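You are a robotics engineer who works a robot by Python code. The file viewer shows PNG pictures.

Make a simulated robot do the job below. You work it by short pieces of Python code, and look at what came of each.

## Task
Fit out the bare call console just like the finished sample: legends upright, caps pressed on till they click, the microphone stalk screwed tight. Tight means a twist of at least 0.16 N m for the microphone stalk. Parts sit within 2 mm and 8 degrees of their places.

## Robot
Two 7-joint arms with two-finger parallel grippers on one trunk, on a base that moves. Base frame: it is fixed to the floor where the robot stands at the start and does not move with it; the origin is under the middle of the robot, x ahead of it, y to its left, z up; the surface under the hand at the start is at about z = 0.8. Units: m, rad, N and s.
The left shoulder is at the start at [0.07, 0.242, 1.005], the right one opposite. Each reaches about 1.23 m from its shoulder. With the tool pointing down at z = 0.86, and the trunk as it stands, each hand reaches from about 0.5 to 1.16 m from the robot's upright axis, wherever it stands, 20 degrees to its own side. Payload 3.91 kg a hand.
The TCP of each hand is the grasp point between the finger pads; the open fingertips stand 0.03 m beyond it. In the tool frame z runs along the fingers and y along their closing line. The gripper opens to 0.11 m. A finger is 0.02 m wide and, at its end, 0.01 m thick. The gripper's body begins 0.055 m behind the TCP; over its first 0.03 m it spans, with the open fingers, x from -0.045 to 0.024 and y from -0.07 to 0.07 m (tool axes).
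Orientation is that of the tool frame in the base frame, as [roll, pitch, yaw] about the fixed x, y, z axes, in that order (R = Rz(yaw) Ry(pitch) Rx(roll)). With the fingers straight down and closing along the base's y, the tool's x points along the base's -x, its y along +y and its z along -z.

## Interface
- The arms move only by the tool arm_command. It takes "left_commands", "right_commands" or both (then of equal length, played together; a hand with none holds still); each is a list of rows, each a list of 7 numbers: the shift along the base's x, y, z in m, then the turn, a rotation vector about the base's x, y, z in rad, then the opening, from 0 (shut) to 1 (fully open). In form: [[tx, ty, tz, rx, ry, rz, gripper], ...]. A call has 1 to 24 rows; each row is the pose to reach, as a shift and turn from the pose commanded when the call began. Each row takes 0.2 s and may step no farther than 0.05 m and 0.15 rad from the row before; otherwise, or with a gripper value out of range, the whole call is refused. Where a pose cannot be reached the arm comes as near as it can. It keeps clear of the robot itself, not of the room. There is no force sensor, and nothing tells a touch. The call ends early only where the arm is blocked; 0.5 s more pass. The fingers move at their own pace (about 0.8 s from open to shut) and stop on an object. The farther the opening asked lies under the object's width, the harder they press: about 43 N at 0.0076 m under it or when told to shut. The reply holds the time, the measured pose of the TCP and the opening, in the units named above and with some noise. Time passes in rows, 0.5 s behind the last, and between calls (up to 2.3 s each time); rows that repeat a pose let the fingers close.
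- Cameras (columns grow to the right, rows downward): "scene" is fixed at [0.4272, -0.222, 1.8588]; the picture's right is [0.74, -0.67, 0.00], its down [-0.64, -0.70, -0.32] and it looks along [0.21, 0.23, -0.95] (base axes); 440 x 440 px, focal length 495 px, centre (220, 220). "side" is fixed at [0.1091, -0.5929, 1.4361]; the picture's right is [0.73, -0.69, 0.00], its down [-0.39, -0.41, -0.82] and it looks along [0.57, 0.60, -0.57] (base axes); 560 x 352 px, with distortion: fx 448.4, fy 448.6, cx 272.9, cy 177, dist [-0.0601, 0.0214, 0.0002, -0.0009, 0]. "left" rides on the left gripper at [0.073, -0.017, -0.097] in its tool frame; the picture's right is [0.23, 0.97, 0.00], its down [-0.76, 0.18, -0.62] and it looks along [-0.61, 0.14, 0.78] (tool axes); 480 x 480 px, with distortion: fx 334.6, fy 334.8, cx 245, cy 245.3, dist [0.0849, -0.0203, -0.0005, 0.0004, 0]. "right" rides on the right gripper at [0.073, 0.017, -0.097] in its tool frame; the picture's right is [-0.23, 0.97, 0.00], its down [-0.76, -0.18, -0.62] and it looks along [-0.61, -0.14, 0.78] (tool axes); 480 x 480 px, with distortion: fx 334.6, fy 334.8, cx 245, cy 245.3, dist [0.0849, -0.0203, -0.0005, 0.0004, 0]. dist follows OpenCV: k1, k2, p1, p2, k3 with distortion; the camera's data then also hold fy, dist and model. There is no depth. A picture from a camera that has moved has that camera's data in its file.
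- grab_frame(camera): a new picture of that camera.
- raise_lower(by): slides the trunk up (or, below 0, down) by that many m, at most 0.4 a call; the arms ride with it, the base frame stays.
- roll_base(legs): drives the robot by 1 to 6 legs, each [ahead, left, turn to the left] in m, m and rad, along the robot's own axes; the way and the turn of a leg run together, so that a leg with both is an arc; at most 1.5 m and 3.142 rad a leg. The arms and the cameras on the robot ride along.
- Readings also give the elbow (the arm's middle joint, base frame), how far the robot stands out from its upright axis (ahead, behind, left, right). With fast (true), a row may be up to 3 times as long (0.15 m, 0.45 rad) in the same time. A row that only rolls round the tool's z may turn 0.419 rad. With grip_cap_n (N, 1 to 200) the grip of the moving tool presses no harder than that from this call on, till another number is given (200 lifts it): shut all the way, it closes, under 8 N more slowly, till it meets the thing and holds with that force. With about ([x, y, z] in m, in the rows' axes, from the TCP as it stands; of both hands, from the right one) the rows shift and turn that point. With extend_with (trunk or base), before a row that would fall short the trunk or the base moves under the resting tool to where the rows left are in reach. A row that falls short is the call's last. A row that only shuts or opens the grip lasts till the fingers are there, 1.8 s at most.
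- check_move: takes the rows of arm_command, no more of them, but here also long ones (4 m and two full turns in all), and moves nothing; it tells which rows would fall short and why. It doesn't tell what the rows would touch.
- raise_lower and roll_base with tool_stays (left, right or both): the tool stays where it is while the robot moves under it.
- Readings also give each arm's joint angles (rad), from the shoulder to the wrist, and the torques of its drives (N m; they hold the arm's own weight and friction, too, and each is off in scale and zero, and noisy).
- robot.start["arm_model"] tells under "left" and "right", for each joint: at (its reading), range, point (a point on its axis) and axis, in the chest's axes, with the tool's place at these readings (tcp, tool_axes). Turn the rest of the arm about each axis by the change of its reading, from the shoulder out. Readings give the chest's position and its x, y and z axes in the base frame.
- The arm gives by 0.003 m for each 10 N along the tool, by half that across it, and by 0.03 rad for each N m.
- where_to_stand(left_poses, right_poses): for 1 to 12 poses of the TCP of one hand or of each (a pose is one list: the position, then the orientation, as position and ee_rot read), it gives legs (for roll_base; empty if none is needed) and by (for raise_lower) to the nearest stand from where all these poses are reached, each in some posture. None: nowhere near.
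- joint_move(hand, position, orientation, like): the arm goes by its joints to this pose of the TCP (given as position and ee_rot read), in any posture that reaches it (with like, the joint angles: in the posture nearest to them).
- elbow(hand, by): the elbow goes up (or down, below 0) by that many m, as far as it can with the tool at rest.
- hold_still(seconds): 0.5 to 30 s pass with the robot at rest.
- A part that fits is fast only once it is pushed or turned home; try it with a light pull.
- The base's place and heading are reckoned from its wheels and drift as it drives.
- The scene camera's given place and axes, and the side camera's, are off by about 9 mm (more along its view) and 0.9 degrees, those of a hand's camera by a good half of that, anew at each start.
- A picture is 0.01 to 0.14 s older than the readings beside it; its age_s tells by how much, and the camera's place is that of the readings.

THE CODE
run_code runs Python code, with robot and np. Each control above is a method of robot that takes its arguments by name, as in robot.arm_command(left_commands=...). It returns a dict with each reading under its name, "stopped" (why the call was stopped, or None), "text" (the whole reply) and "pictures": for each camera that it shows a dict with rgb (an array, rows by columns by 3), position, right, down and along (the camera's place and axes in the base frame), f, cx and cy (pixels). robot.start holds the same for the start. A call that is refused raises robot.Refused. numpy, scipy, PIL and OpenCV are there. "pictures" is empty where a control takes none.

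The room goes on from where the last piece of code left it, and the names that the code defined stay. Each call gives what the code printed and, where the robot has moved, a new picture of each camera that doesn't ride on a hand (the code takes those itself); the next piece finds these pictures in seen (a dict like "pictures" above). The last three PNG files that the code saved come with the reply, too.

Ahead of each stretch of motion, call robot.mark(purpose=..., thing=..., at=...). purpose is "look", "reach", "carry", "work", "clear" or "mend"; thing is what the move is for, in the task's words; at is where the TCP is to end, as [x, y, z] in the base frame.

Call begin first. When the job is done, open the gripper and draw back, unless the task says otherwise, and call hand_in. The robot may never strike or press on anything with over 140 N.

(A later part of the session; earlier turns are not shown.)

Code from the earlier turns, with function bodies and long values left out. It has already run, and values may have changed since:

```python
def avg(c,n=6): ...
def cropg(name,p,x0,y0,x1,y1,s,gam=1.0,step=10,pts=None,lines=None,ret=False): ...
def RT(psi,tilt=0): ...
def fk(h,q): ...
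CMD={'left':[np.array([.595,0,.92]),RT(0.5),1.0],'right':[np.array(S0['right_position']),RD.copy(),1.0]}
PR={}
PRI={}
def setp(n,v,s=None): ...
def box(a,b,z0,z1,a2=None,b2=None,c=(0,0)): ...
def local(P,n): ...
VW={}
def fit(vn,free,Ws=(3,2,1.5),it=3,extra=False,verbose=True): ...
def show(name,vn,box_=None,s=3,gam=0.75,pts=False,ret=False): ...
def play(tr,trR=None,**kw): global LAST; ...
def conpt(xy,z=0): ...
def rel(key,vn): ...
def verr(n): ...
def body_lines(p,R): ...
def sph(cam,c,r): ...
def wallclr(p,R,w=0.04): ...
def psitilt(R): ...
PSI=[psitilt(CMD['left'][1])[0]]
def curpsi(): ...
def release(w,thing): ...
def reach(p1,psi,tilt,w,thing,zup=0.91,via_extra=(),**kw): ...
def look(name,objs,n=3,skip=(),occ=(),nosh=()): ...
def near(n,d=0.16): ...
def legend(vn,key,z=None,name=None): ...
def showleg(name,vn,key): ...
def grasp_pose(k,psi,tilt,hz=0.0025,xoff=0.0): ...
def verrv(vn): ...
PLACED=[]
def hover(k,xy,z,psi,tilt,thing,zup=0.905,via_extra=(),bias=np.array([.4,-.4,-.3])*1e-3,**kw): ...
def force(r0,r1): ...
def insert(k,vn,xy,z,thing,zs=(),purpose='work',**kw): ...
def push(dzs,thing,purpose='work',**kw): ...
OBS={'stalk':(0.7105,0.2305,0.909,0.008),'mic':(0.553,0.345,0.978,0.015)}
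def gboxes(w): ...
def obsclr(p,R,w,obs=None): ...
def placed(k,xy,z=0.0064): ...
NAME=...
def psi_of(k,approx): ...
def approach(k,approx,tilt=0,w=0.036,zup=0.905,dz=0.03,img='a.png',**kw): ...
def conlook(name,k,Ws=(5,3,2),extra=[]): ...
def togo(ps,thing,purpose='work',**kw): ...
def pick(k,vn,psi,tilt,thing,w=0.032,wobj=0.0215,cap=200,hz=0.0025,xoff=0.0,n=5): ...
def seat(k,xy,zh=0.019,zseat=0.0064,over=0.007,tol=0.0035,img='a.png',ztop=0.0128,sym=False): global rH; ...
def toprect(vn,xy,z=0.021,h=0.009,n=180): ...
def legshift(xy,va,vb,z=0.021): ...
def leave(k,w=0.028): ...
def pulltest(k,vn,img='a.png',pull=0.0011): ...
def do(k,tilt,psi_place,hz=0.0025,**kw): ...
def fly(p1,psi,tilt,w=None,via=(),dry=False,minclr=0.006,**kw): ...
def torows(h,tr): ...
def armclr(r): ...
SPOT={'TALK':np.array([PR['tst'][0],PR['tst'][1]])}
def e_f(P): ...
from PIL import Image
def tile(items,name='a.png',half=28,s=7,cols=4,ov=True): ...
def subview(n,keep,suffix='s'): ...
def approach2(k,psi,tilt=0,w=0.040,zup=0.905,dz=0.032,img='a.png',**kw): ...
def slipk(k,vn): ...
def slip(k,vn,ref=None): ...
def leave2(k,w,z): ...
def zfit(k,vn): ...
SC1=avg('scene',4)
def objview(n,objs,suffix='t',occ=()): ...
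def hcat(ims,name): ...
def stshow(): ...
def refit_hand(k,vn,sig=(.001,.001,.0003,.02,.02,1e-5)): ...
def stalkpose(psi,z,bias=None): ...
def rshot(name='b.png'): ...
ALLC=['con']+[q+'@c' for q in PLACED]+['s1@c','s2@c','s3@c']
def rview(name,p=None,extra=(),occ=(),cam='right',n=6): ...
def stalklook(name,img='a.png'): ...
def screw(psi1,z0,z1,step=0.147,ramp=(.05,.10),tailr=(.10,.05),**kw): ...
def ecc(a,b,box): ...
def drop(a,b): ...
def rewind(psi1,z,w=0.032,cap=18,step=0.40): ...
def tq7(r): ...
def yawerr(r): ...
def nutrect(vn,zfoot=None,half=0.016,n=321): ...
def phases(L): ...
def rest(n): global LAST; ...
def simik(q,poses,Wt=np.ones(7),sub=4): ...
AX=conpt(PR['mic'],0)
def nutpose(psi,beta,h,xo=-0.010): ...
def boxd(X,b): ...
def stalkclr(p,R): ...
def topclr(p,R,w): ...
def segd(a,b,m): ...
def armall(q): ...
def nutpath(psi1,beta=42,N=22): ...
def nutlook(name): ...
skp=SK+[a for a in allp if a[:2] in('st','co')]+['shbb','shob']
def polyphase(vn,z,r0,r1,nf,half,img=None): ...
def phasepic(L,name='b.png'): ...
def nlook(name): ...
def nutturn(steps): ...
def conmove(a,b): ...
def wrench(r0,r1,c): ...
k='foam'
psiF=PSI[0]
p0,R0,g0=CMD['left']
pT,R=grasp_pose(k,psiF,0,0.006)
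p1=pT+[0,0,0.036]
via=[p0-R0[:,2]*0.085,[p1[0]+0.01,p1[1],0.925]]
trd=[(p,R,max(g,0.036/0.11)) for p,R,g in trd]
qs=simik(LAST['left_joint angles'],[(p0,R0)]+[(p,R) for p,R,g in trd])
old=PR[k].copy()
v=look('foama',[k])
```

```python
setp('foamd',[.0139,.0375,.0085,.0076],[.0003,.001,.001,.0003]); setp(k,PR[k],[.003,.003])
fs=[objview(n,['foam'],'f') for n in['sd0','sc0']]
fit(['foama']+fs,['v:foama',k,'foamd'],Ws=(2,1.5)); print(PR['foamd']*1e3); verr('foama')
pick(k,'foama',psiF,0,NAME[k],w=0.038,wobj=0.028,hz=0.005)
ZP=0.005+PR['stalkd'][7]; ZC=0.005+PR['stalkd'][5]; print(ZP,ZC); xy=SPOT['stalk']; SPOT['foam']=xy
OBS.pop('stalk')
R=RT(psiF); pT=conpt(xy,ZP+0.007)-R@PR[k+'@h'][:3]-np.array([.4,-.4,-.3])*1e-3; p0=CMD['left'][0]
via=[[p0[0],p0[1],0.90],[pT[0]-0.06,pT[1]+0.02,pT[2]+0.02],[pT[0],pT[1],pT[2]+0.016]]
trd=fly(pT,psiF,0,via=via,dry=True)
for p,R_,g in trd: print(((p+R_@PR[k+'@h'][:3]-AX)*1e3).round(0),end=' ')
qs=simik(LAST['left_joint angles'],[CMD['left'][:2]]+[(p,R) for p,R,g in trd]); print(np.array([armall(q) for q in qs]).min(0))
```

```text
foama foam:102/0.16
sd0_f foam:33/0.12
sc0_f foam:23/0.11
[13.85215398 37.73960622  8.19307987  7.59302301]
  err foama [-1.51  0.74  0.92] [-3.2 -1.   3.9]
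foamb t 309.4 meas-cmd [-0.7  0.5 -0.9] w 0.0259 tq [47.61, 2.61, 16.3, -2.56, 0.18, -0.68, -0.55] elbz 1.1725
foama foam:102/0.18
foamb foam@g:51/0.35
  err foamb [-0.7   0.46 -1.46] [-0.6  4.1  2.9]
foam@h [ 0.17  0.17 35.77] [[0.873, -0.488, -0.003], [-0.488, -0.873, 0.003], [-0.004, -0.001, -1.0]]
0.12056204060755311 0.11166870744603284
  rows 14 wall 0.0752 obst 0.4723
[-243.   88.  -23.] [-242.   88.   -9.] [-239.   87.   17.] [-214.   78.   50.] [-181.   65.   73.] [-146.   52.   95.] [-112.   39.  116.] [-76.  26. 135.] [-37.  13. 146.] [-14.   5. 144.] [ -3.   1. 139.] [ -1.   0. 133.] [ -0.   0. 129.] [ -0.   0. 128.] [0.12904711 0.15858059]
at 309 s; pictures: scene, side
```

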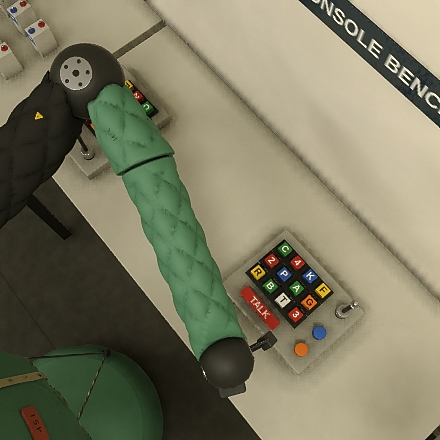

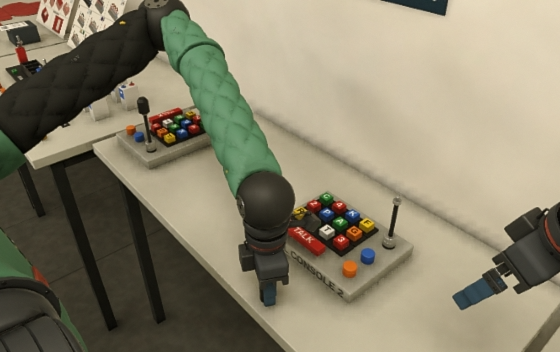

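```python
robot.mark(purpose='carry',thing=NAME[k],at=pT.tolist()); r=play(trd); rH=r
def foamlook(name,img='a.png'):
    setp('stalk@c',[.039,-.114,0.005,0,0,0],[1e-4,1e-4,1e-4,.002,.002,1e-5])
    v=look(name,ALLC+['stalk@c'],skip=skp+['micp'],nosh={'s1@c','s2@c','s3@c'},occ=['foam@h'],n=5); fit([name],['v:'+name],Ws=(6,3,2)); verr(name)
    e,a=rel('foam@h',name); slip('foam',name); setp('foam@c',list(e)+[a[0],a[1],0],[.003,.003,.003,.003,.003,1e-5])
    vr=rview(name+'r',extra=['stalk@c','foam@c'],n=8); vr['p0']=VW['rg2']['p0']; vr['R0']=VW['rg2']['R0']; vr['skip']|={'micp'}
    hcat([show(None,name,(140,100,400,340),s=4,ret=True),show(None,name+'r',(190,265,260,340),s=10,ret=True)],img); return e
e=foamlook('foamc'); cropg('b.png',VW['foamcr'],180,255,270,345,10,.75,20)
```

```text
foamc t 312.5 meas-cmd [-0.3  0.4 -0.3] w 0.0259 tq [55.08, 5.0, 16.7, -4.99, 0.37, -0.75, -0.71] elbz 1.1963
foamc con:13/0.36 C@c:31/0.46 K@c:43/0.20 2@c:27/0.44 T@c:14/0.44 G@c:32/0.13 B@c:23/0.20 F@c:61/0.25 A@c:26/0.15 P@c:26/0.13 TALK@c:22/0.17 4@c:44/0.37 R@c:48/0.24 kb@c:16/0.17 s1@c:23/0.08 s2@c:10/0.29 s3@c:37/0.10 stalk@c:127/0.25
  err foamc [ 0.07 -0.16 -0.2 ] [0.9 3.1 0.2]
rel foam@h foamc [  38.55 -113.75  127.66] [ 0.09 -0.06  3.19]
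  slip mm [0.01 0.01]
at 312 s; pictures: scene, side, a.png, b.png
```

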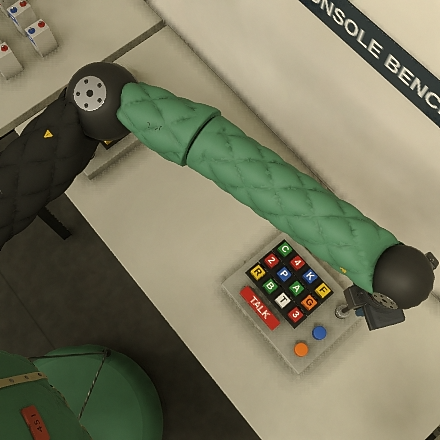

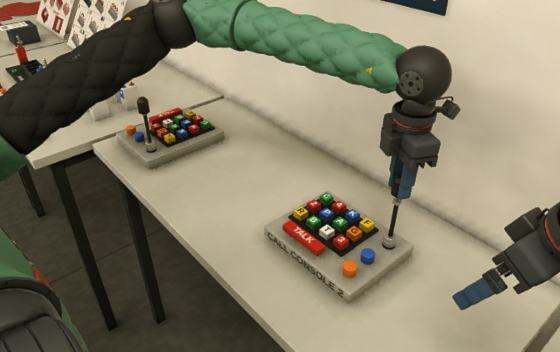

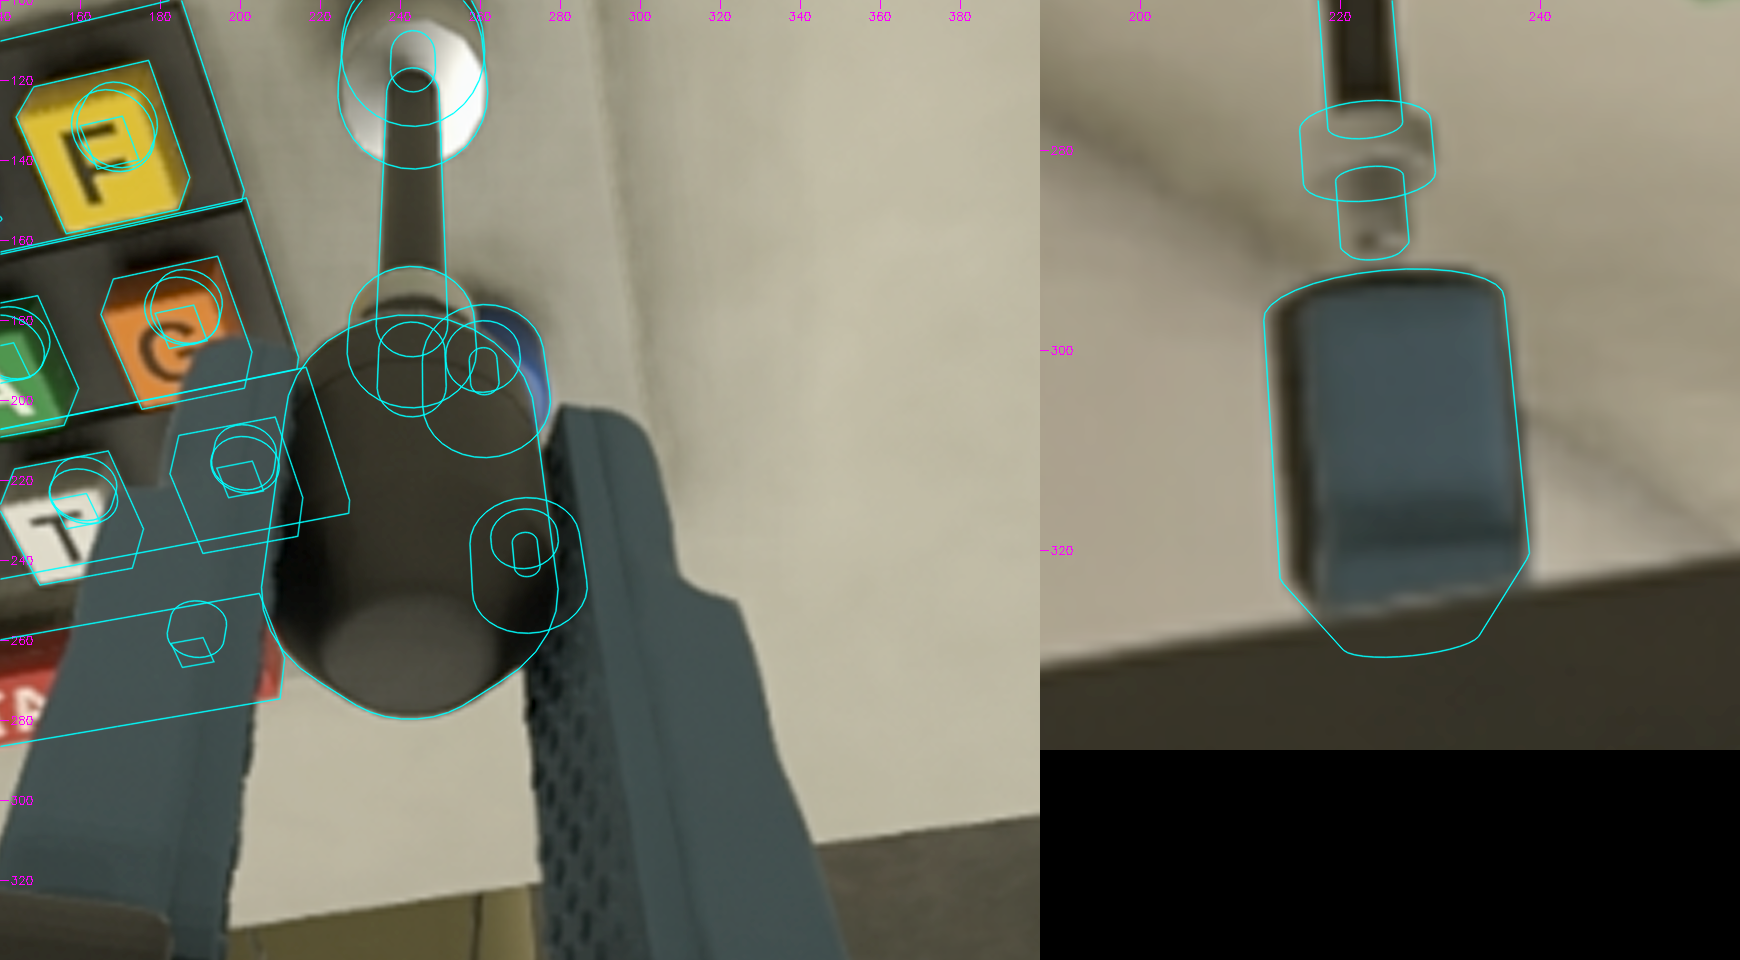

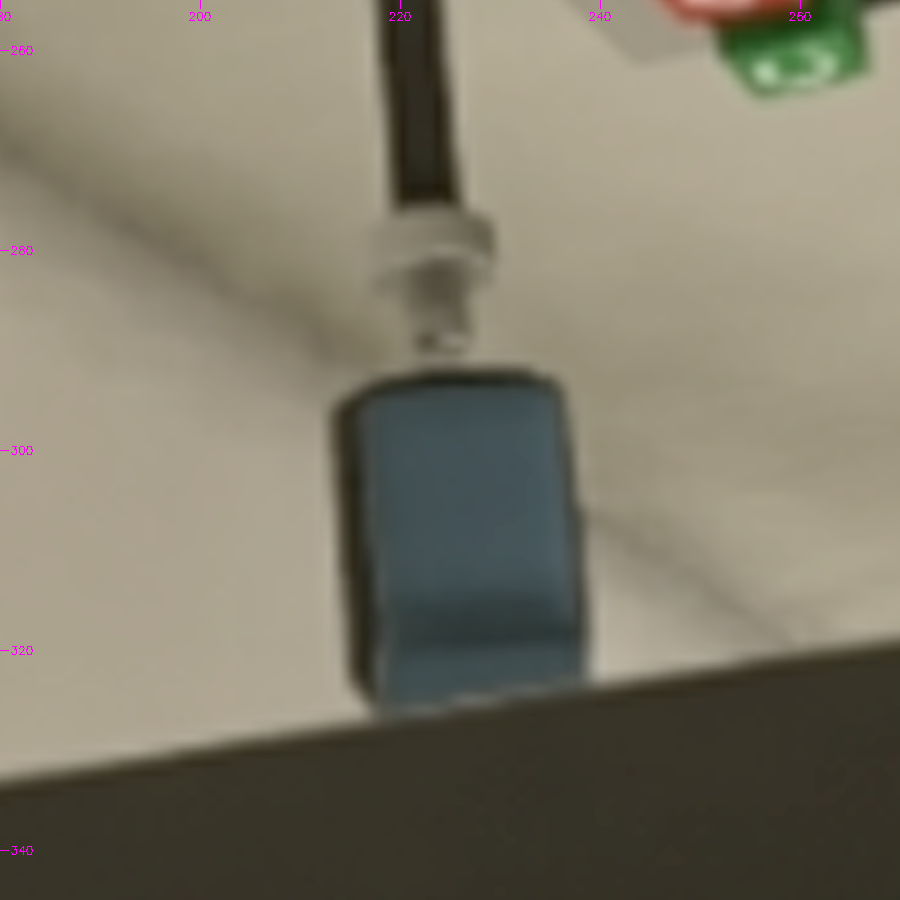

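```python
def foamtri(name):
    vr=VW[name+'r']; vr['mask']=[[(170,320),(270,310),(270,360),(170,360)],[(234,297),(250,297),(250,330),(234,330)]]
    o=list(vr['objs']); vr['objs']=[q for q in o if q!='foam@c']; vr['occ']=['foam@c']; fit([name+'r'],['cal:right'],Ws=(2,1.5),verbose=False); vr['objs']=o; vr['occ']=[]
    vl=dict(VW[name]); vl['name']=name+'l'; vl['objs']=VW[name]['objs']+['foam@c']; vl['occ']=[]; VW[name+'l']=vl; setp('v:'+name+'l',PR['v:'+name],[.0005]*3+[.002]*3)
    SD=fit([name+'r',name+'l'],['v:'+name+'l','foam@c'],Ws=(2,1.5,1.5),verbose=False); print('  TRI',(PR['foam@c']*1e3).round(2),(SD['foam@c']*1e3).round(2))
    hcat([show(None,name+'l',(190,140,300,290),s=6,ret=True,pts=True),show(None,name+'r',(195,255,260,335),s=11,ret=True,pts=True)],'a.png'); return PR['foam@c'][:3].copy()
et=foamtri('foamc')
```

```text
TRI [  38.49 -113.78  127.47    3.07   -3.21   -0.  ] [0.11 0.11 0.14 2.65 2.67 0.01]
at 312 s; pictures: a.png
```

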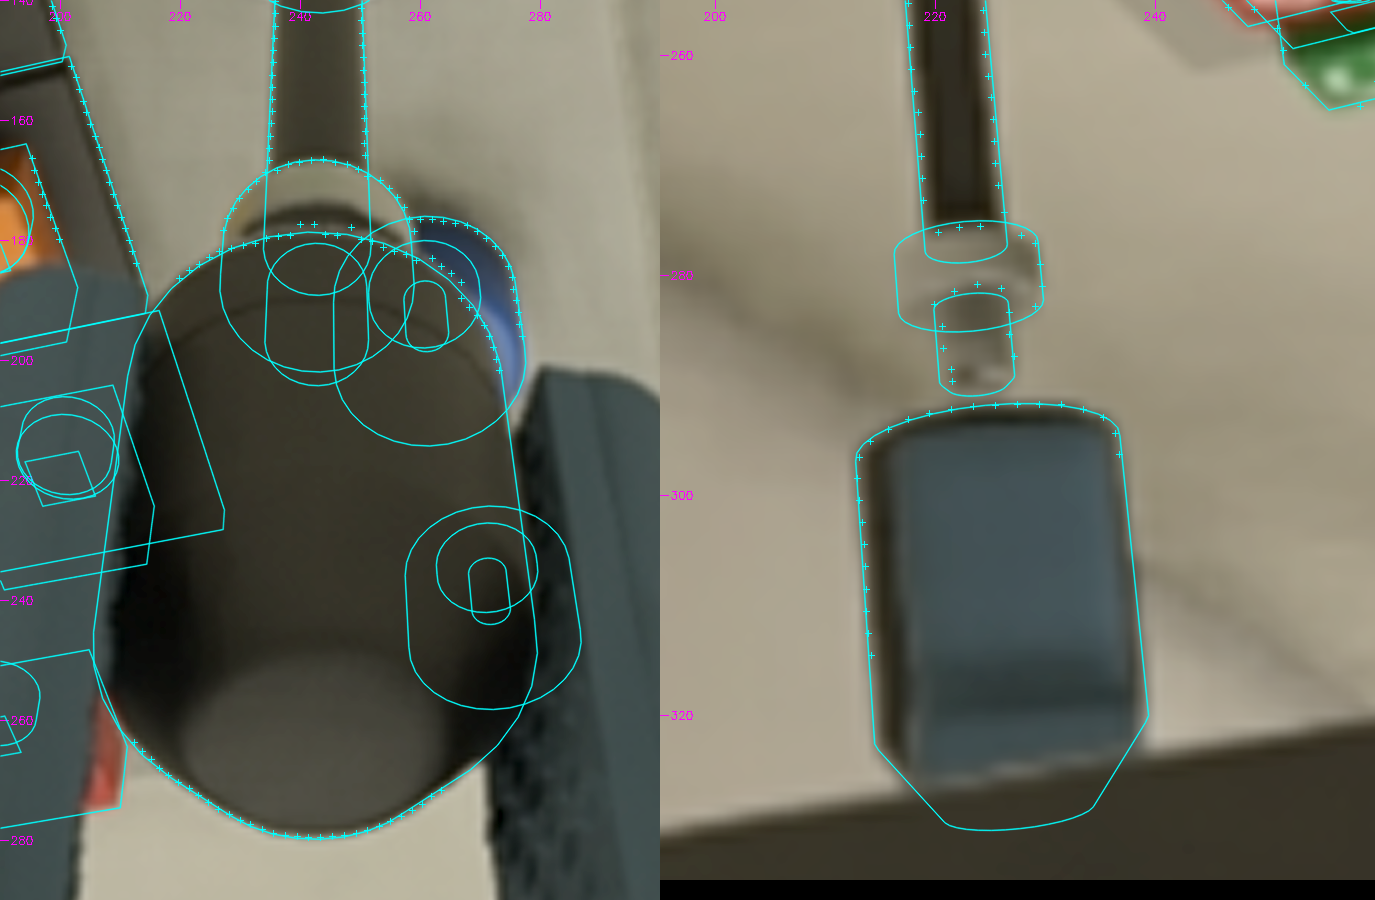

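```python
r=insert(k,'foamc',xy,ZC-0.0072,NAME[k],zs=(ZP+.003,ZP,ZP-.003,ZC+.002,ZC-.003)); F=force(rH,r)
e=foamlook('foamd'); cropg('b.png',VW['foamdr'],180,255,270,345,10,.75,20)
```

```text
F [ 2.1 -0.7 19.1]
foamd t 314.0 meas-cmd [0.  0.7 8.6] w 0.0259 tq [43.31, -0.56, 7.33, -1.08, 0.78, -0.29, -0.87] elbz 1.1882
foamd con:15/0.40 C@c:19/0.42 K@c:44/0.24 2@c:28/0.48 T@c:16/0.38 G@c:22/0.26 B@c:25/0.26 F@c:63/0.20 A@c:26/0.10 P@c:26/0.11 TALK@c:25/0.13 4@c:44/0.33 R@c:50/0.27 kb@c:6/0.23 s1@c:24/0.07 s2@c:9/0.12 s3@c:25/0.15 stalk@c:109/0.21
  err foamd [ 0.05 -0.02  7.53] [-5.1  1.3  0.6]
rel foam@h foamd [  39.05 -114.07  112.2 ] [-0.25 -0.16  3.21]
  slip mm [0.01 0.07]
at 314 s; pictures: scene, side, a.png, b.png
```

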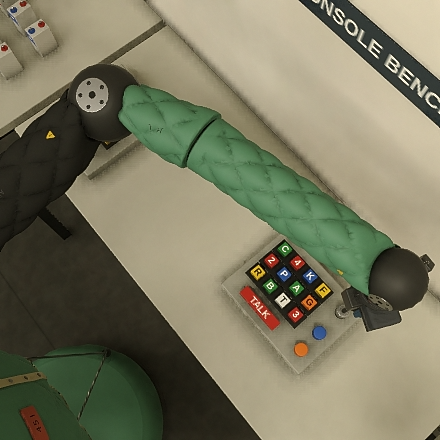

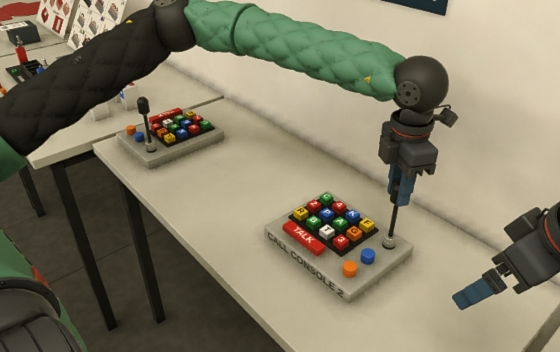

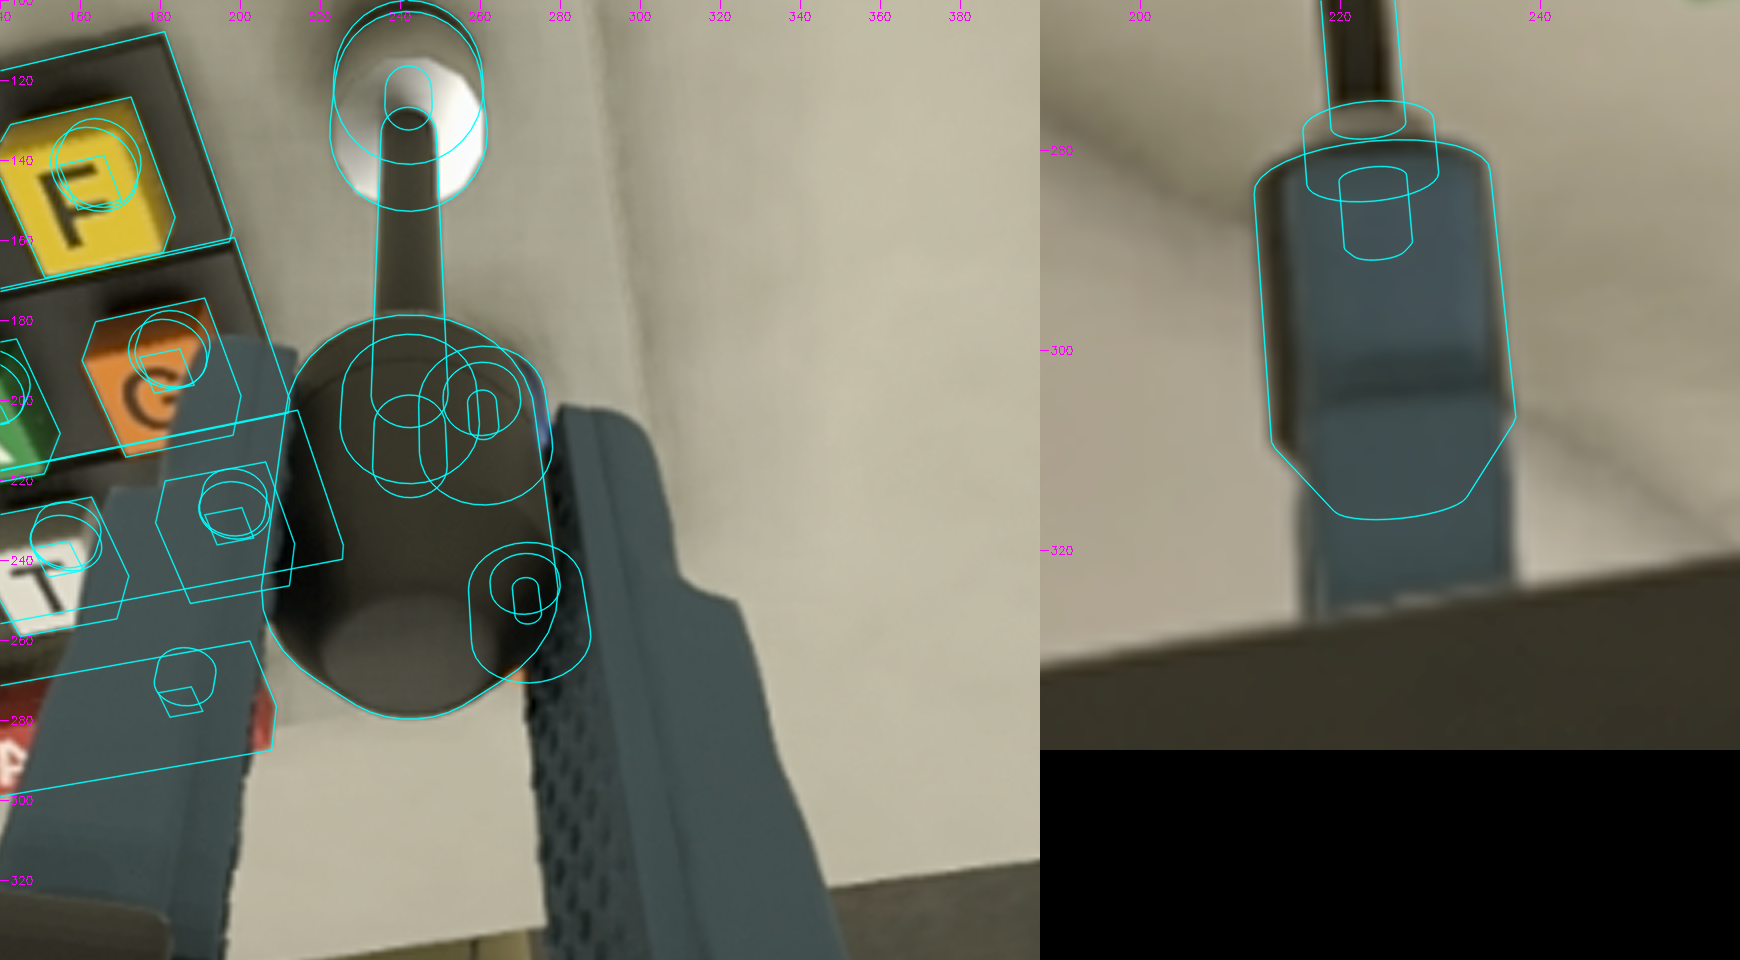

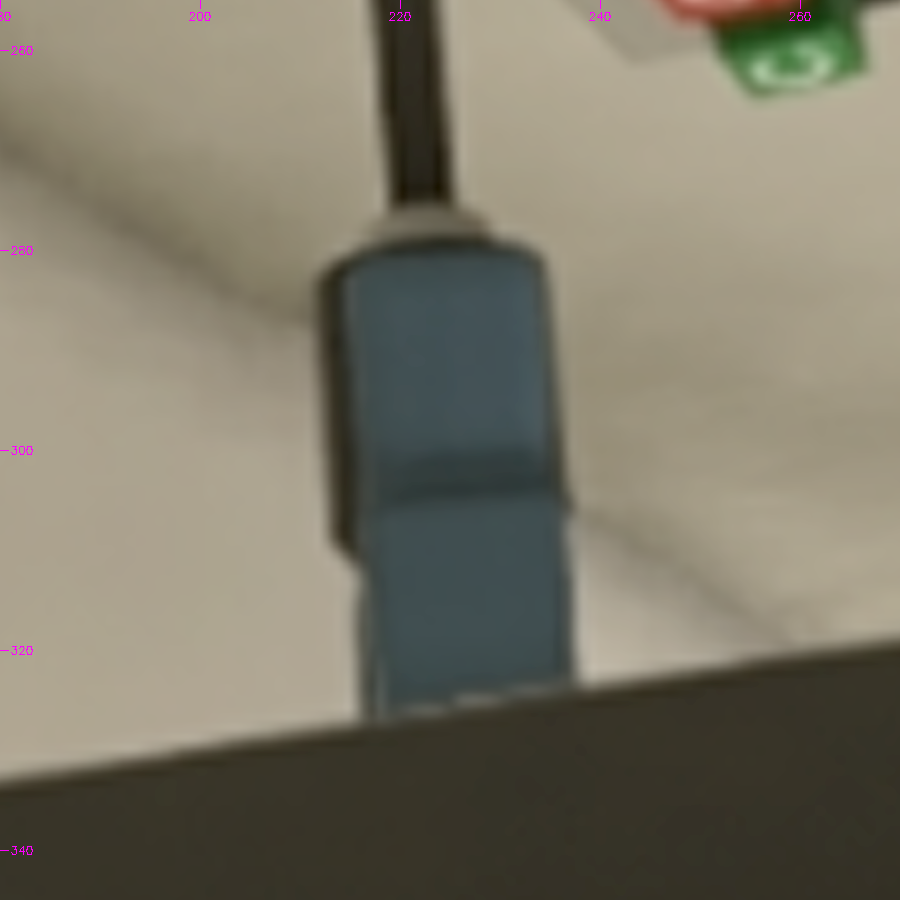

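```python
ev=verrv('foamd'); ez=ev[2]-verrv('foamc')[2]*0.5; p0=CMD['left'][0]; e0=e.copy()
r=togo([p0+[0,0,z] for z in(ez*0.5,ez*0.9,ez+0.0011)],NAME[k]); F=force(rH,r)
e=foamlook('foame'); print((e-e0)*1e3)
```

```text
F [ 1.5 -0.5  0.1]
foame t 314.8 meas-cmd [-0.3  0.  -0.9] w 0.0259 tq [55.21, 3.86, 16.84, -3.93, 0.45, -0.48, -0.71] elbz 1.191
foame con:14/0.43 C@c:20/0.37 K@c:42/0.19 2@c:28/0.48 T@c:15/0.28 G@c:21/0.16 B@c:24/0.21 F@c:64/0.22 A@c:26/0.15 P@c:26/0.15 TALK@c:24/0.12 4@c:43/0.42 R@c:51/0.27 kb@c:7/0.22 s1@c:24/0.05 s2@c:9/0.20 s3@c:26/0.13 stalk@c:109/0.21
  err foame [ 0.09 -0.23 -1.29] [-0.8  4.6  0.5]
rel foam@h foame [  38.97 -114.14  112.11] [-0.01  0.03  3.2 ]
  slip mm [-0.    0.06]
[-0.08076953 -0.06602471 -0.09043038]
at 315 s; pictures: scene, side, a.png
```

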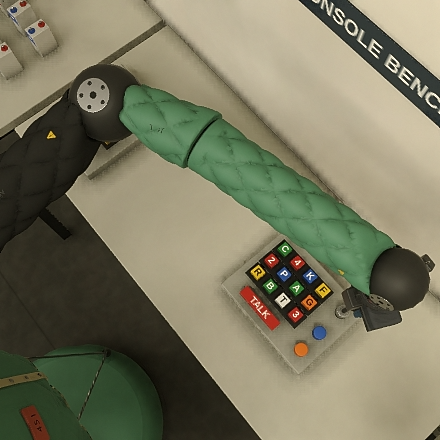

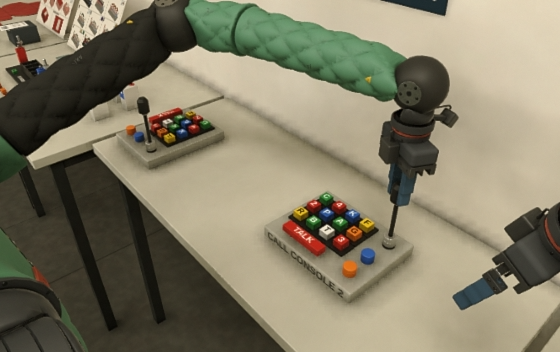

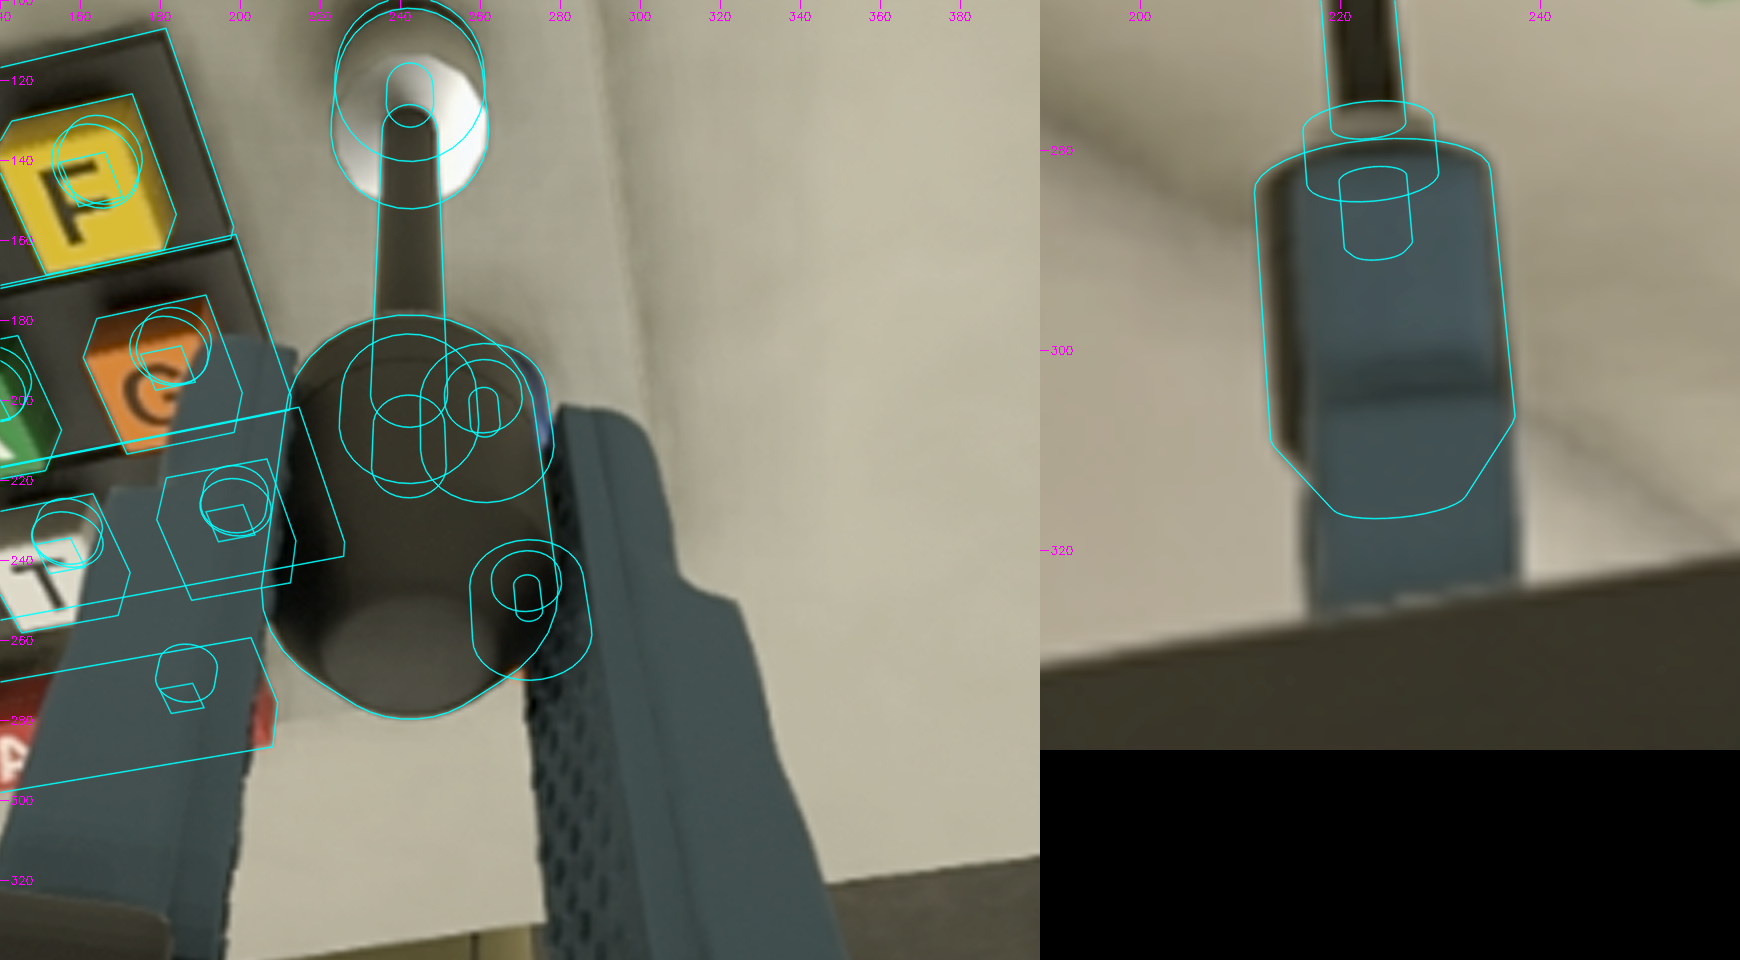

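```python
release(0.06,NAME['foam'])
setp('foam@c',[.039,-.114,0.112,0,0,0],[.001,.001,.001,.005,.005,1e-5])
v=look('fin0',ALLC+['stalk@c','foam@c'],skip=skp+['micp','peg','collar'],nosh={'s1@c','s2@c','s3@c'},n=5); fit(['fin0'],['v:fin0'],Ws=(4,2)); show('b.png','fin0',s=2)
p0,R0,g0=CMD['left']; p1=np.array([0.62,-0.05,1.10]); robot.mark(purpose='clear',thing=NAME['foam'],at=p1.tolist())
trd=fly(p1,psiF,0,0.11,via=[[p0[0],p0[1],1.07]],dry=True)
qs=simik(LAST['left_joint angles'],[(p0,R0)]+[(p,R) for p,R,g in trd]); A=np.array([armall(q) for q in qs]).min(0); print(A); assert A[0]>0.05
r=play(trd); print(r['left_grip_width'],r['right_grip_width'],r['left_position'],r['left_elbow']); rshot('a.png')
```

```text
fin0 t 315.6 meas-cmd [-0.5 -0.1 -1.9] w 0.0601 tq [56.39, 4.41, 16.91, -4.76, 0.25, -0.63, -0.55] elbz 1.1888
fin0 con:11/0.20 C@c:19/0.37 K@c:43/0.25 2@c:28/0.49 T@c:10/0.26 G@c:27/0.15 3@c:18/0.25 F@c:65/0.20 P@c:14/0.14 TALK@c:43/0.20 4@c:45/0.36 R@c:23/0.27 ko@c:25/0.39 kb@c:17/0.10 s1@c:25/0.09 s2@c:9/0.21 s3@c:32/0.15 stalk@c:111/0.23 foam@c:136/0.40
  rows 14 wall 0.0748 obst 0.3415
[0.16480622 0.15131377]
0.1099 0.1099 [0.6194, -0.0514, 1.1016] [0.5098, 0.4434, 1.2496]
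at 319 s; pictures: scene, side, b.png, a.png
```

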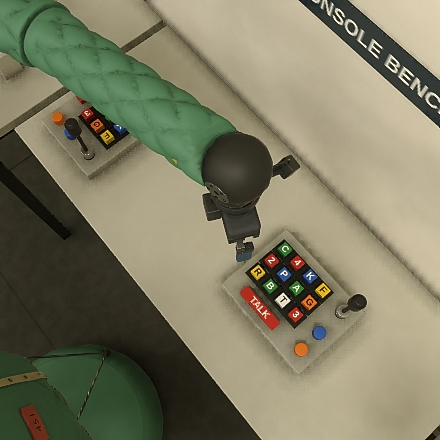

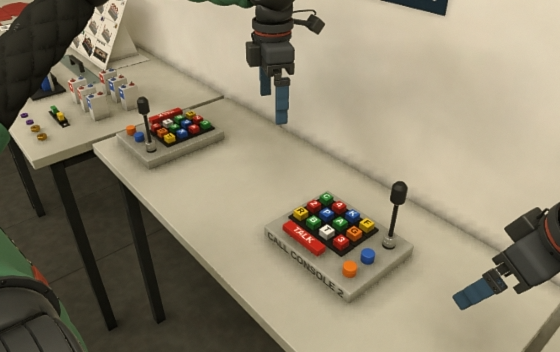

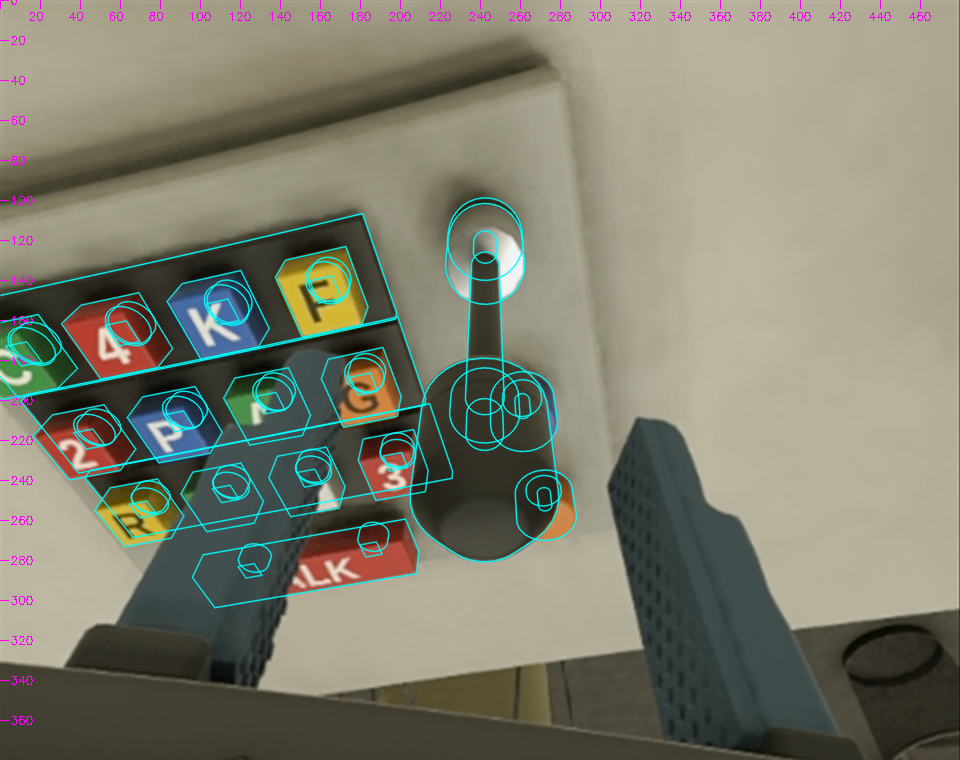

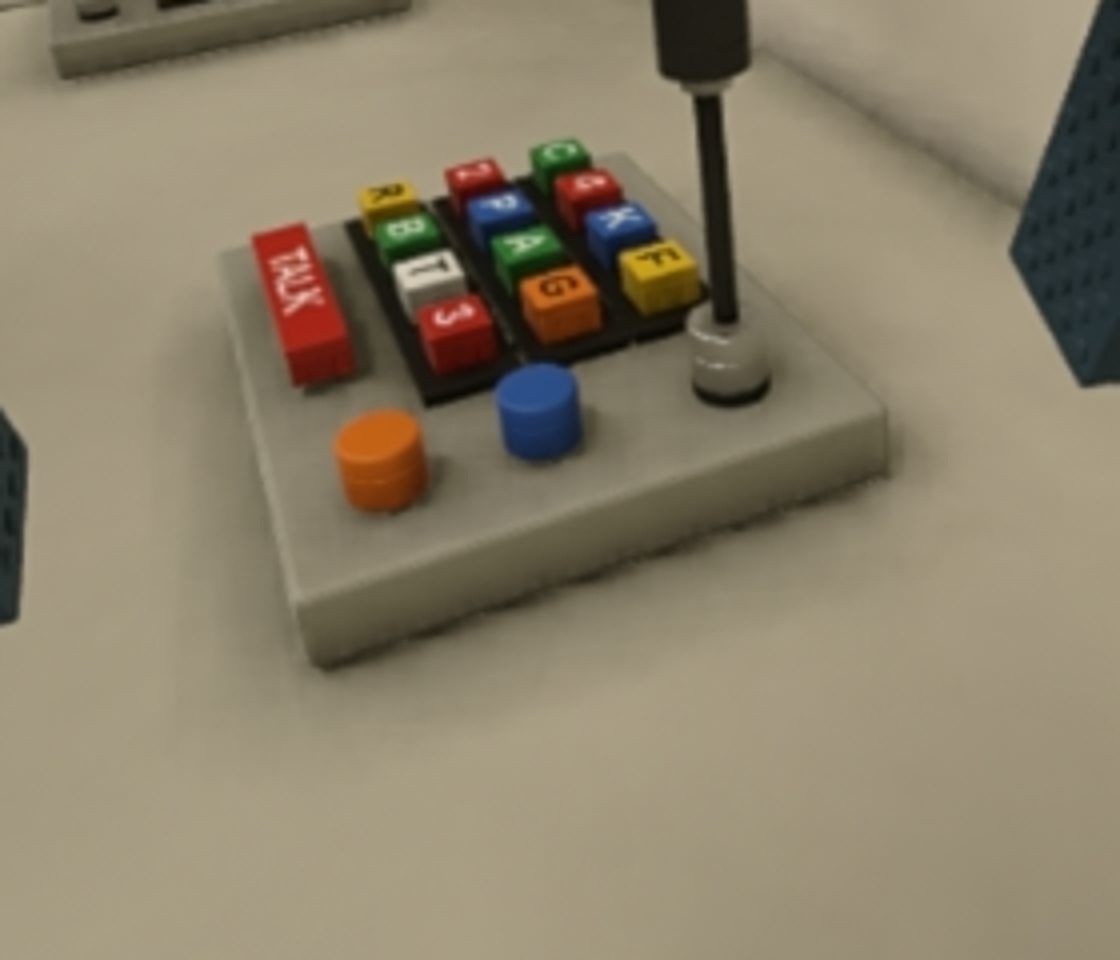

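```python
vr=rview('finr',extra=['stalk@c','foam@c'],n=10); vr['p0']=VW['rg2']['p0']; vr['R0']=VW['rg2']['R0']; vr['skip']|={'micp','peg','collar'}; vr['mask']=[[(170,320),(270,310),(270,360),(170,360)]]
fit(['finr'],['cal:right'],Ws=(2,1.5),verbose=False)
vs=['st4','st8','st10','st11','st13','foamc','foame','fin0','finr']; keys=[q+'@c' for q in PLACED]
bk={q:(PR[q].copy(),PRI[q]) for q in keys+['foam@c']}
for q in keys+['foam@c']: setp(q,PR[q],[.0005,.0005,.002,.01,.01,.03])
SD=fit(vs,keys+['foam@c']+['v:'+n for n in vs],Ws=(2,1.5),it=2,verbose=False)
for q in keys+['foam@c']: print(q,'dxy',((PR[q]-bk[q][0])[:2]*1e3).round(2),'z',round(PR[q][2]*1e3,2),'+-',round(SD[q][2]*1e3,2),'ang',np.rad2deg(PR[q][3:]).round(1))
scf=avg('scene',6); sdf=avg('side',6)
A=Image.fromarray(SC1['rgb'][50:190,35:185].astype(np.uint8)).resize((900,840),Image.BICUBIC).rotate(-205,Image.BICUBIC)
B=Image.fromarray(scf['rgb'][225:385,212:383].astype(np.uint8)).resize((900,840),Image.BICUBIC).rotate(45,Image.BICUBIC); hcat([A,B],'a.png')
print('sample shift px',ecc(VW['sd0']['rgb'].astype(float),sdf['rgb'].astype(float),(118,95,215,168)).round(2))
hcat([Image.fromarray(sdf['rgb'][90:175,110:230].astype(np.uint8)).resize((840,595),Image.BICUBIC),Image.fromarray(sdf['rgb'][175:305,258:420].astype(np.uint8)).resize((972,780),Image.BICUBIC)],'b.png')
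```

```text
C@c dxy [-0.26 -0.75] z 7.03 +- 0.17 ang [-0.3 -0.1  0.3]
K@c dxy [-0.16 -0.11] z 7.04 +- 0.14 ang [ 0.  -0.1  0.2]
2@c dxy [-0.3  -0.64] z 6.97 +- 0.16 ang [-0.2  0.2 -0.1]
T@c dxy [-0.06 -0.34] z 7.19 +- 0.14 ang [-0.1 -0.  -0.4]
G@c dxy [-0.11 -0.17] z 6.98 +- 0.12 ang [-0.1  0.2  0.4]
3@c dxy [ 0.01 -0.55] z 7.46 +- 0.18 ang [-0.1 -0.4 -0.6]
B@c dxy [-0.19 -0.35] z 6.94 +- 0.21 ang [ 0.2 -0.2 -0.8]
F@c dxy [-0.16 -0.03] z 6.72 +- 0.1 ang [-0.5 -0.6 -0.3]
A@c dxy [-0.19 -0.24] z 6.98 +- 0.14 ang [-0.2  0.3 -0. ]
P@c dxy [-0.32 -0.32] z 6.96 +- 0.17 ang [-0.   0.3  0.4]
TALK@c dxy [ 0.05 -0.33] z 6.84 +- 0.17 ang [-0.1 -0.1  0.2]
4@c dxy [-0.26 -0.11] z 6.99 +- 0.15 ang [ 0.2 -0.1 -0.2]
R@c dxy [-0.15 -0.29] z 6.73 +- 0.23 ang [ 0.  -0.2 -1.4]
ko@c dxy [ 0.03 -0.1 ] z 2.87 +- 0.25 ang [-0.1  0.   0.2]
kb@c dxy [ 0.07 -0.05] z 3.03 +- 0.14 ang [ 0.2 -0.   0.2]
foam@c dxy [ 0.14 -0.05] z 112.09 +- 0.13 ang [ 0.2 -0.6 -0.9]
sample shift px [ 0.03 -0.01]
at 319 s; pictures: a.png, b.png
```

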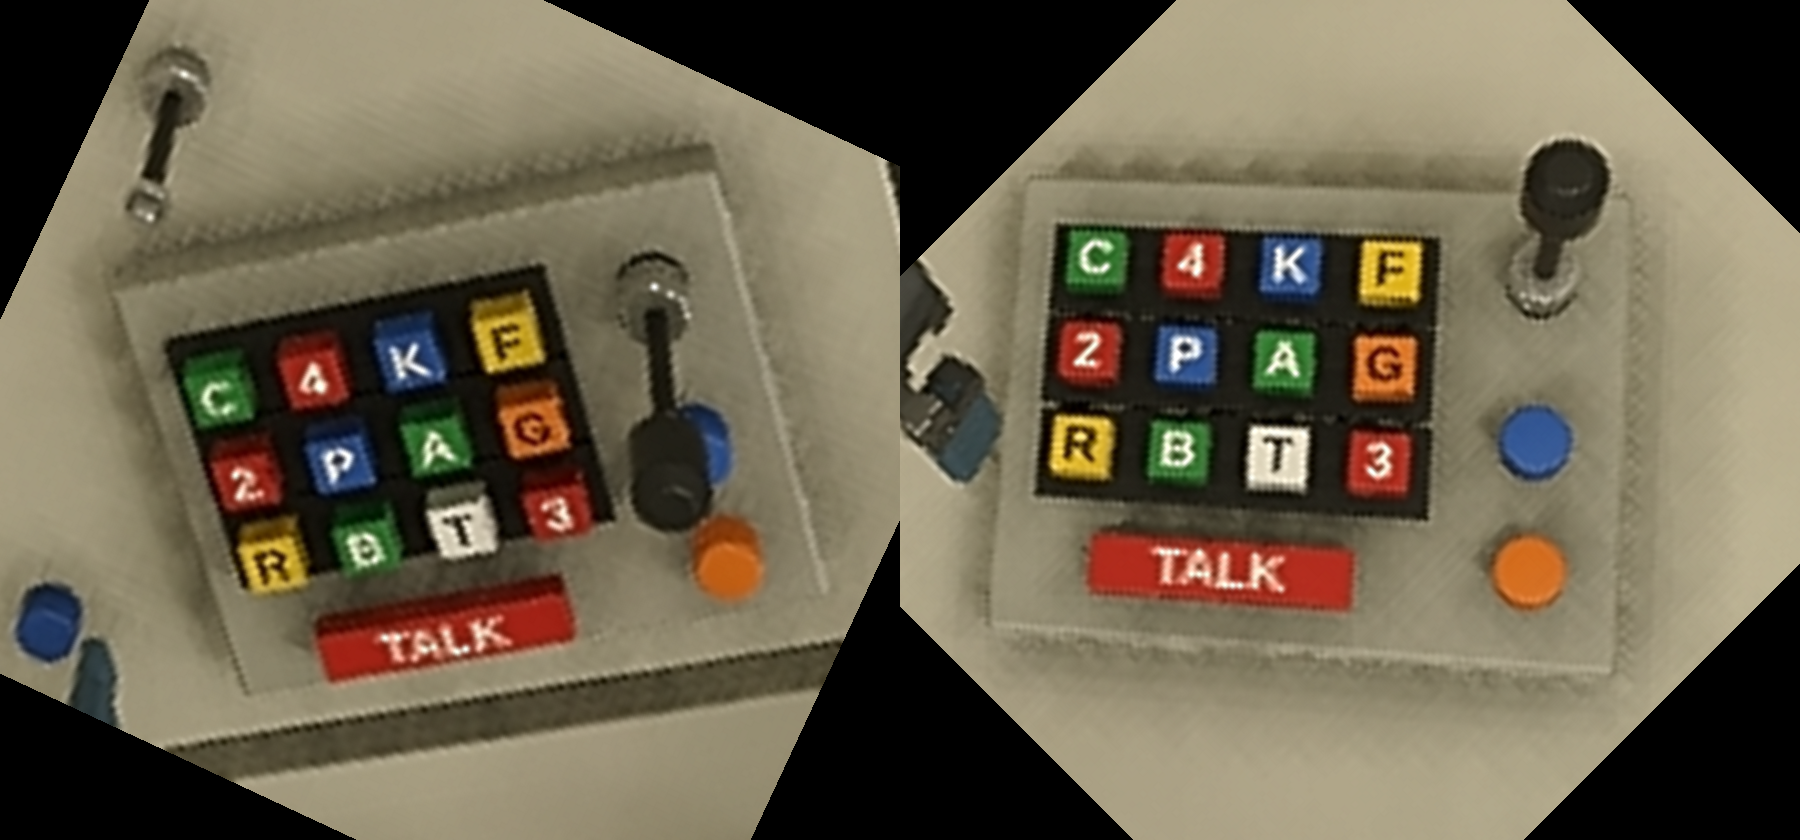

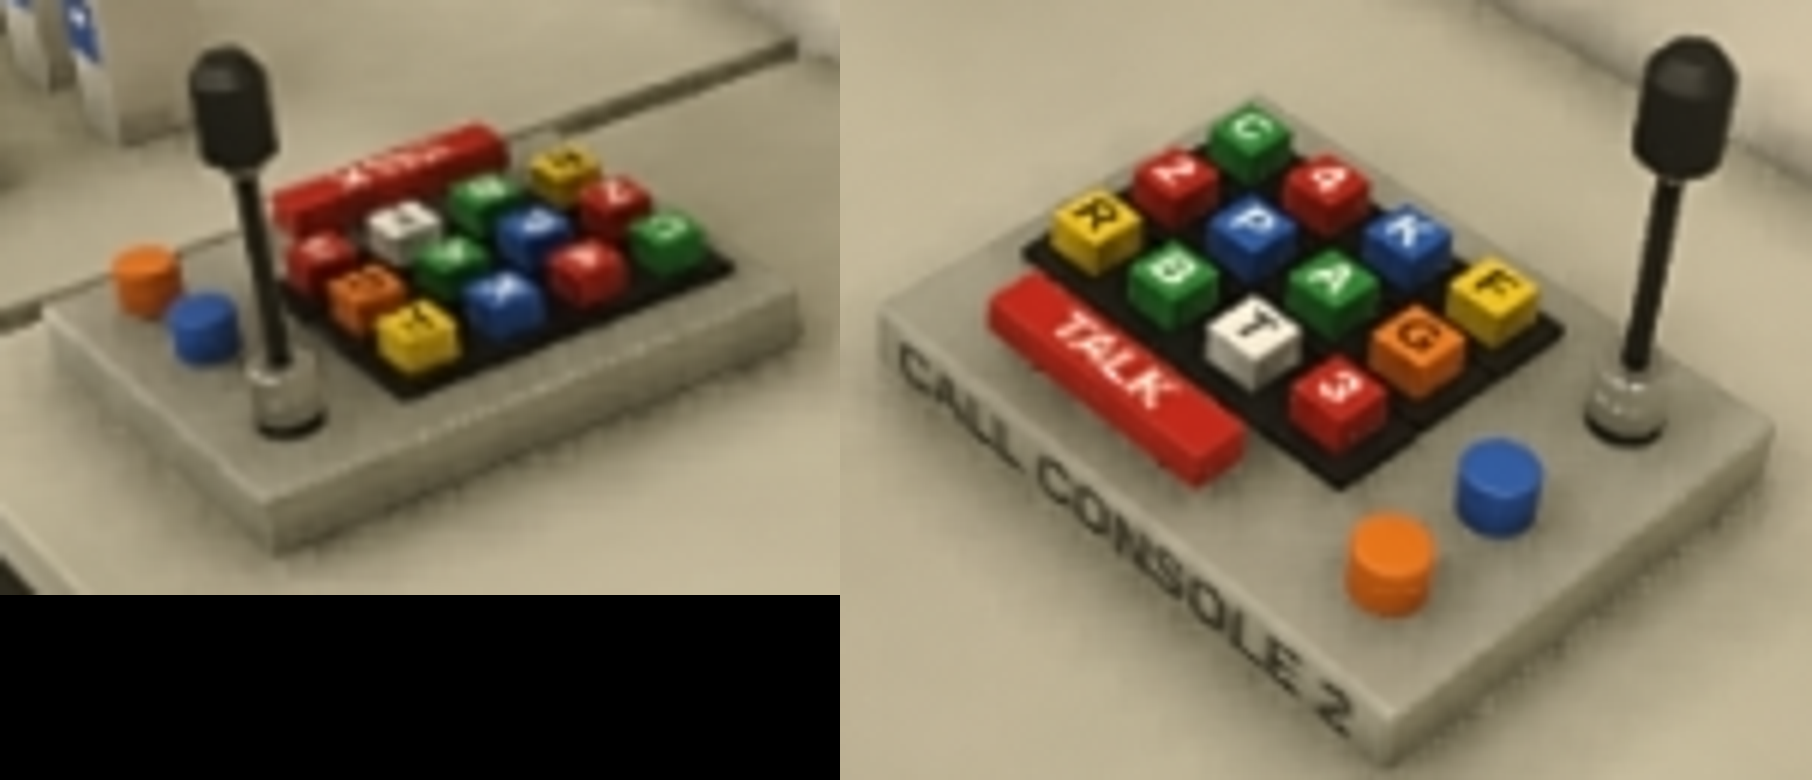

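```python
_local=local
def local(P,n):
    if len(n)==1:
        a,t,h=P['cap']; return [(n,'c',box(t-.0008,t-.0008,h-1e-4,h))]
    return _local(P,n)
vs=['koc','koz','kbc','kbz','st4','st8','st10','st11','st13','fin0','4z','Rz','n0']
for n in vs: VW[n]['objs']=list(dict.fromkeys(VW[n]['objs']))
for q in keys: setp(q,np.r_[bk[q][0][:2],bk[q][0][2]+0.0004,0,0,bk[q][0][5]],[.001,.001,.002,1e-4,1e-4,.03])
ck=[q for q in keys if len(q)==3]
SD=fit(vs,ck,Ws=(1.5,1.2),it=2,verbose=False)
for q in ck: print(q,'dxy',((PR[q]-bk[q][0])[:2]*1e3).round(2),'z',round(PR[q][2]*1e3,2),'+-',round(SD[q][2]*1e3,2))
hcat([show(None,'kbz',(170,0,420,160),s=4,ret=True,pts=True),show(None,'st11',(280,100,480,300),s=4,ret=True,pts=True)],'a.png')
local=_local
```

```text
C@c dxy [-0.11 -0.31] z 6.79 +- 0.03
K@c dxy [-0.27  0.11] z 6.92 +- 0.05
2@c dxy [ 0.18 -0.41] z 6.98 +- 0.08
T@c dxy [ 0.43 -0.18] z 6.94 +- 0.05
G@c dxy [ 0.   -0.16] z 7.51 +- 0.04
3@c dxy [-0.14 -0.24] z 7.51 +- 0.03
B@c dxy [ 0.25 -0.17] z 6.7 +- 0.07
F@c dxy [-0.08  0.02] z 6.9 +- 0.04
A@c dxy [ 0.05 -0.13] z 7.14 +- 0.08
P@c dxy [ 0.08 -0.03] z 6.82 +- 0.06
4@c dxy [-0.26  0.18] z 6.95 +- 0.07
R@c dxy [-0.25 -0.03] z 6.17 +- 0.3
at 319 s; pictures: a.png
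```

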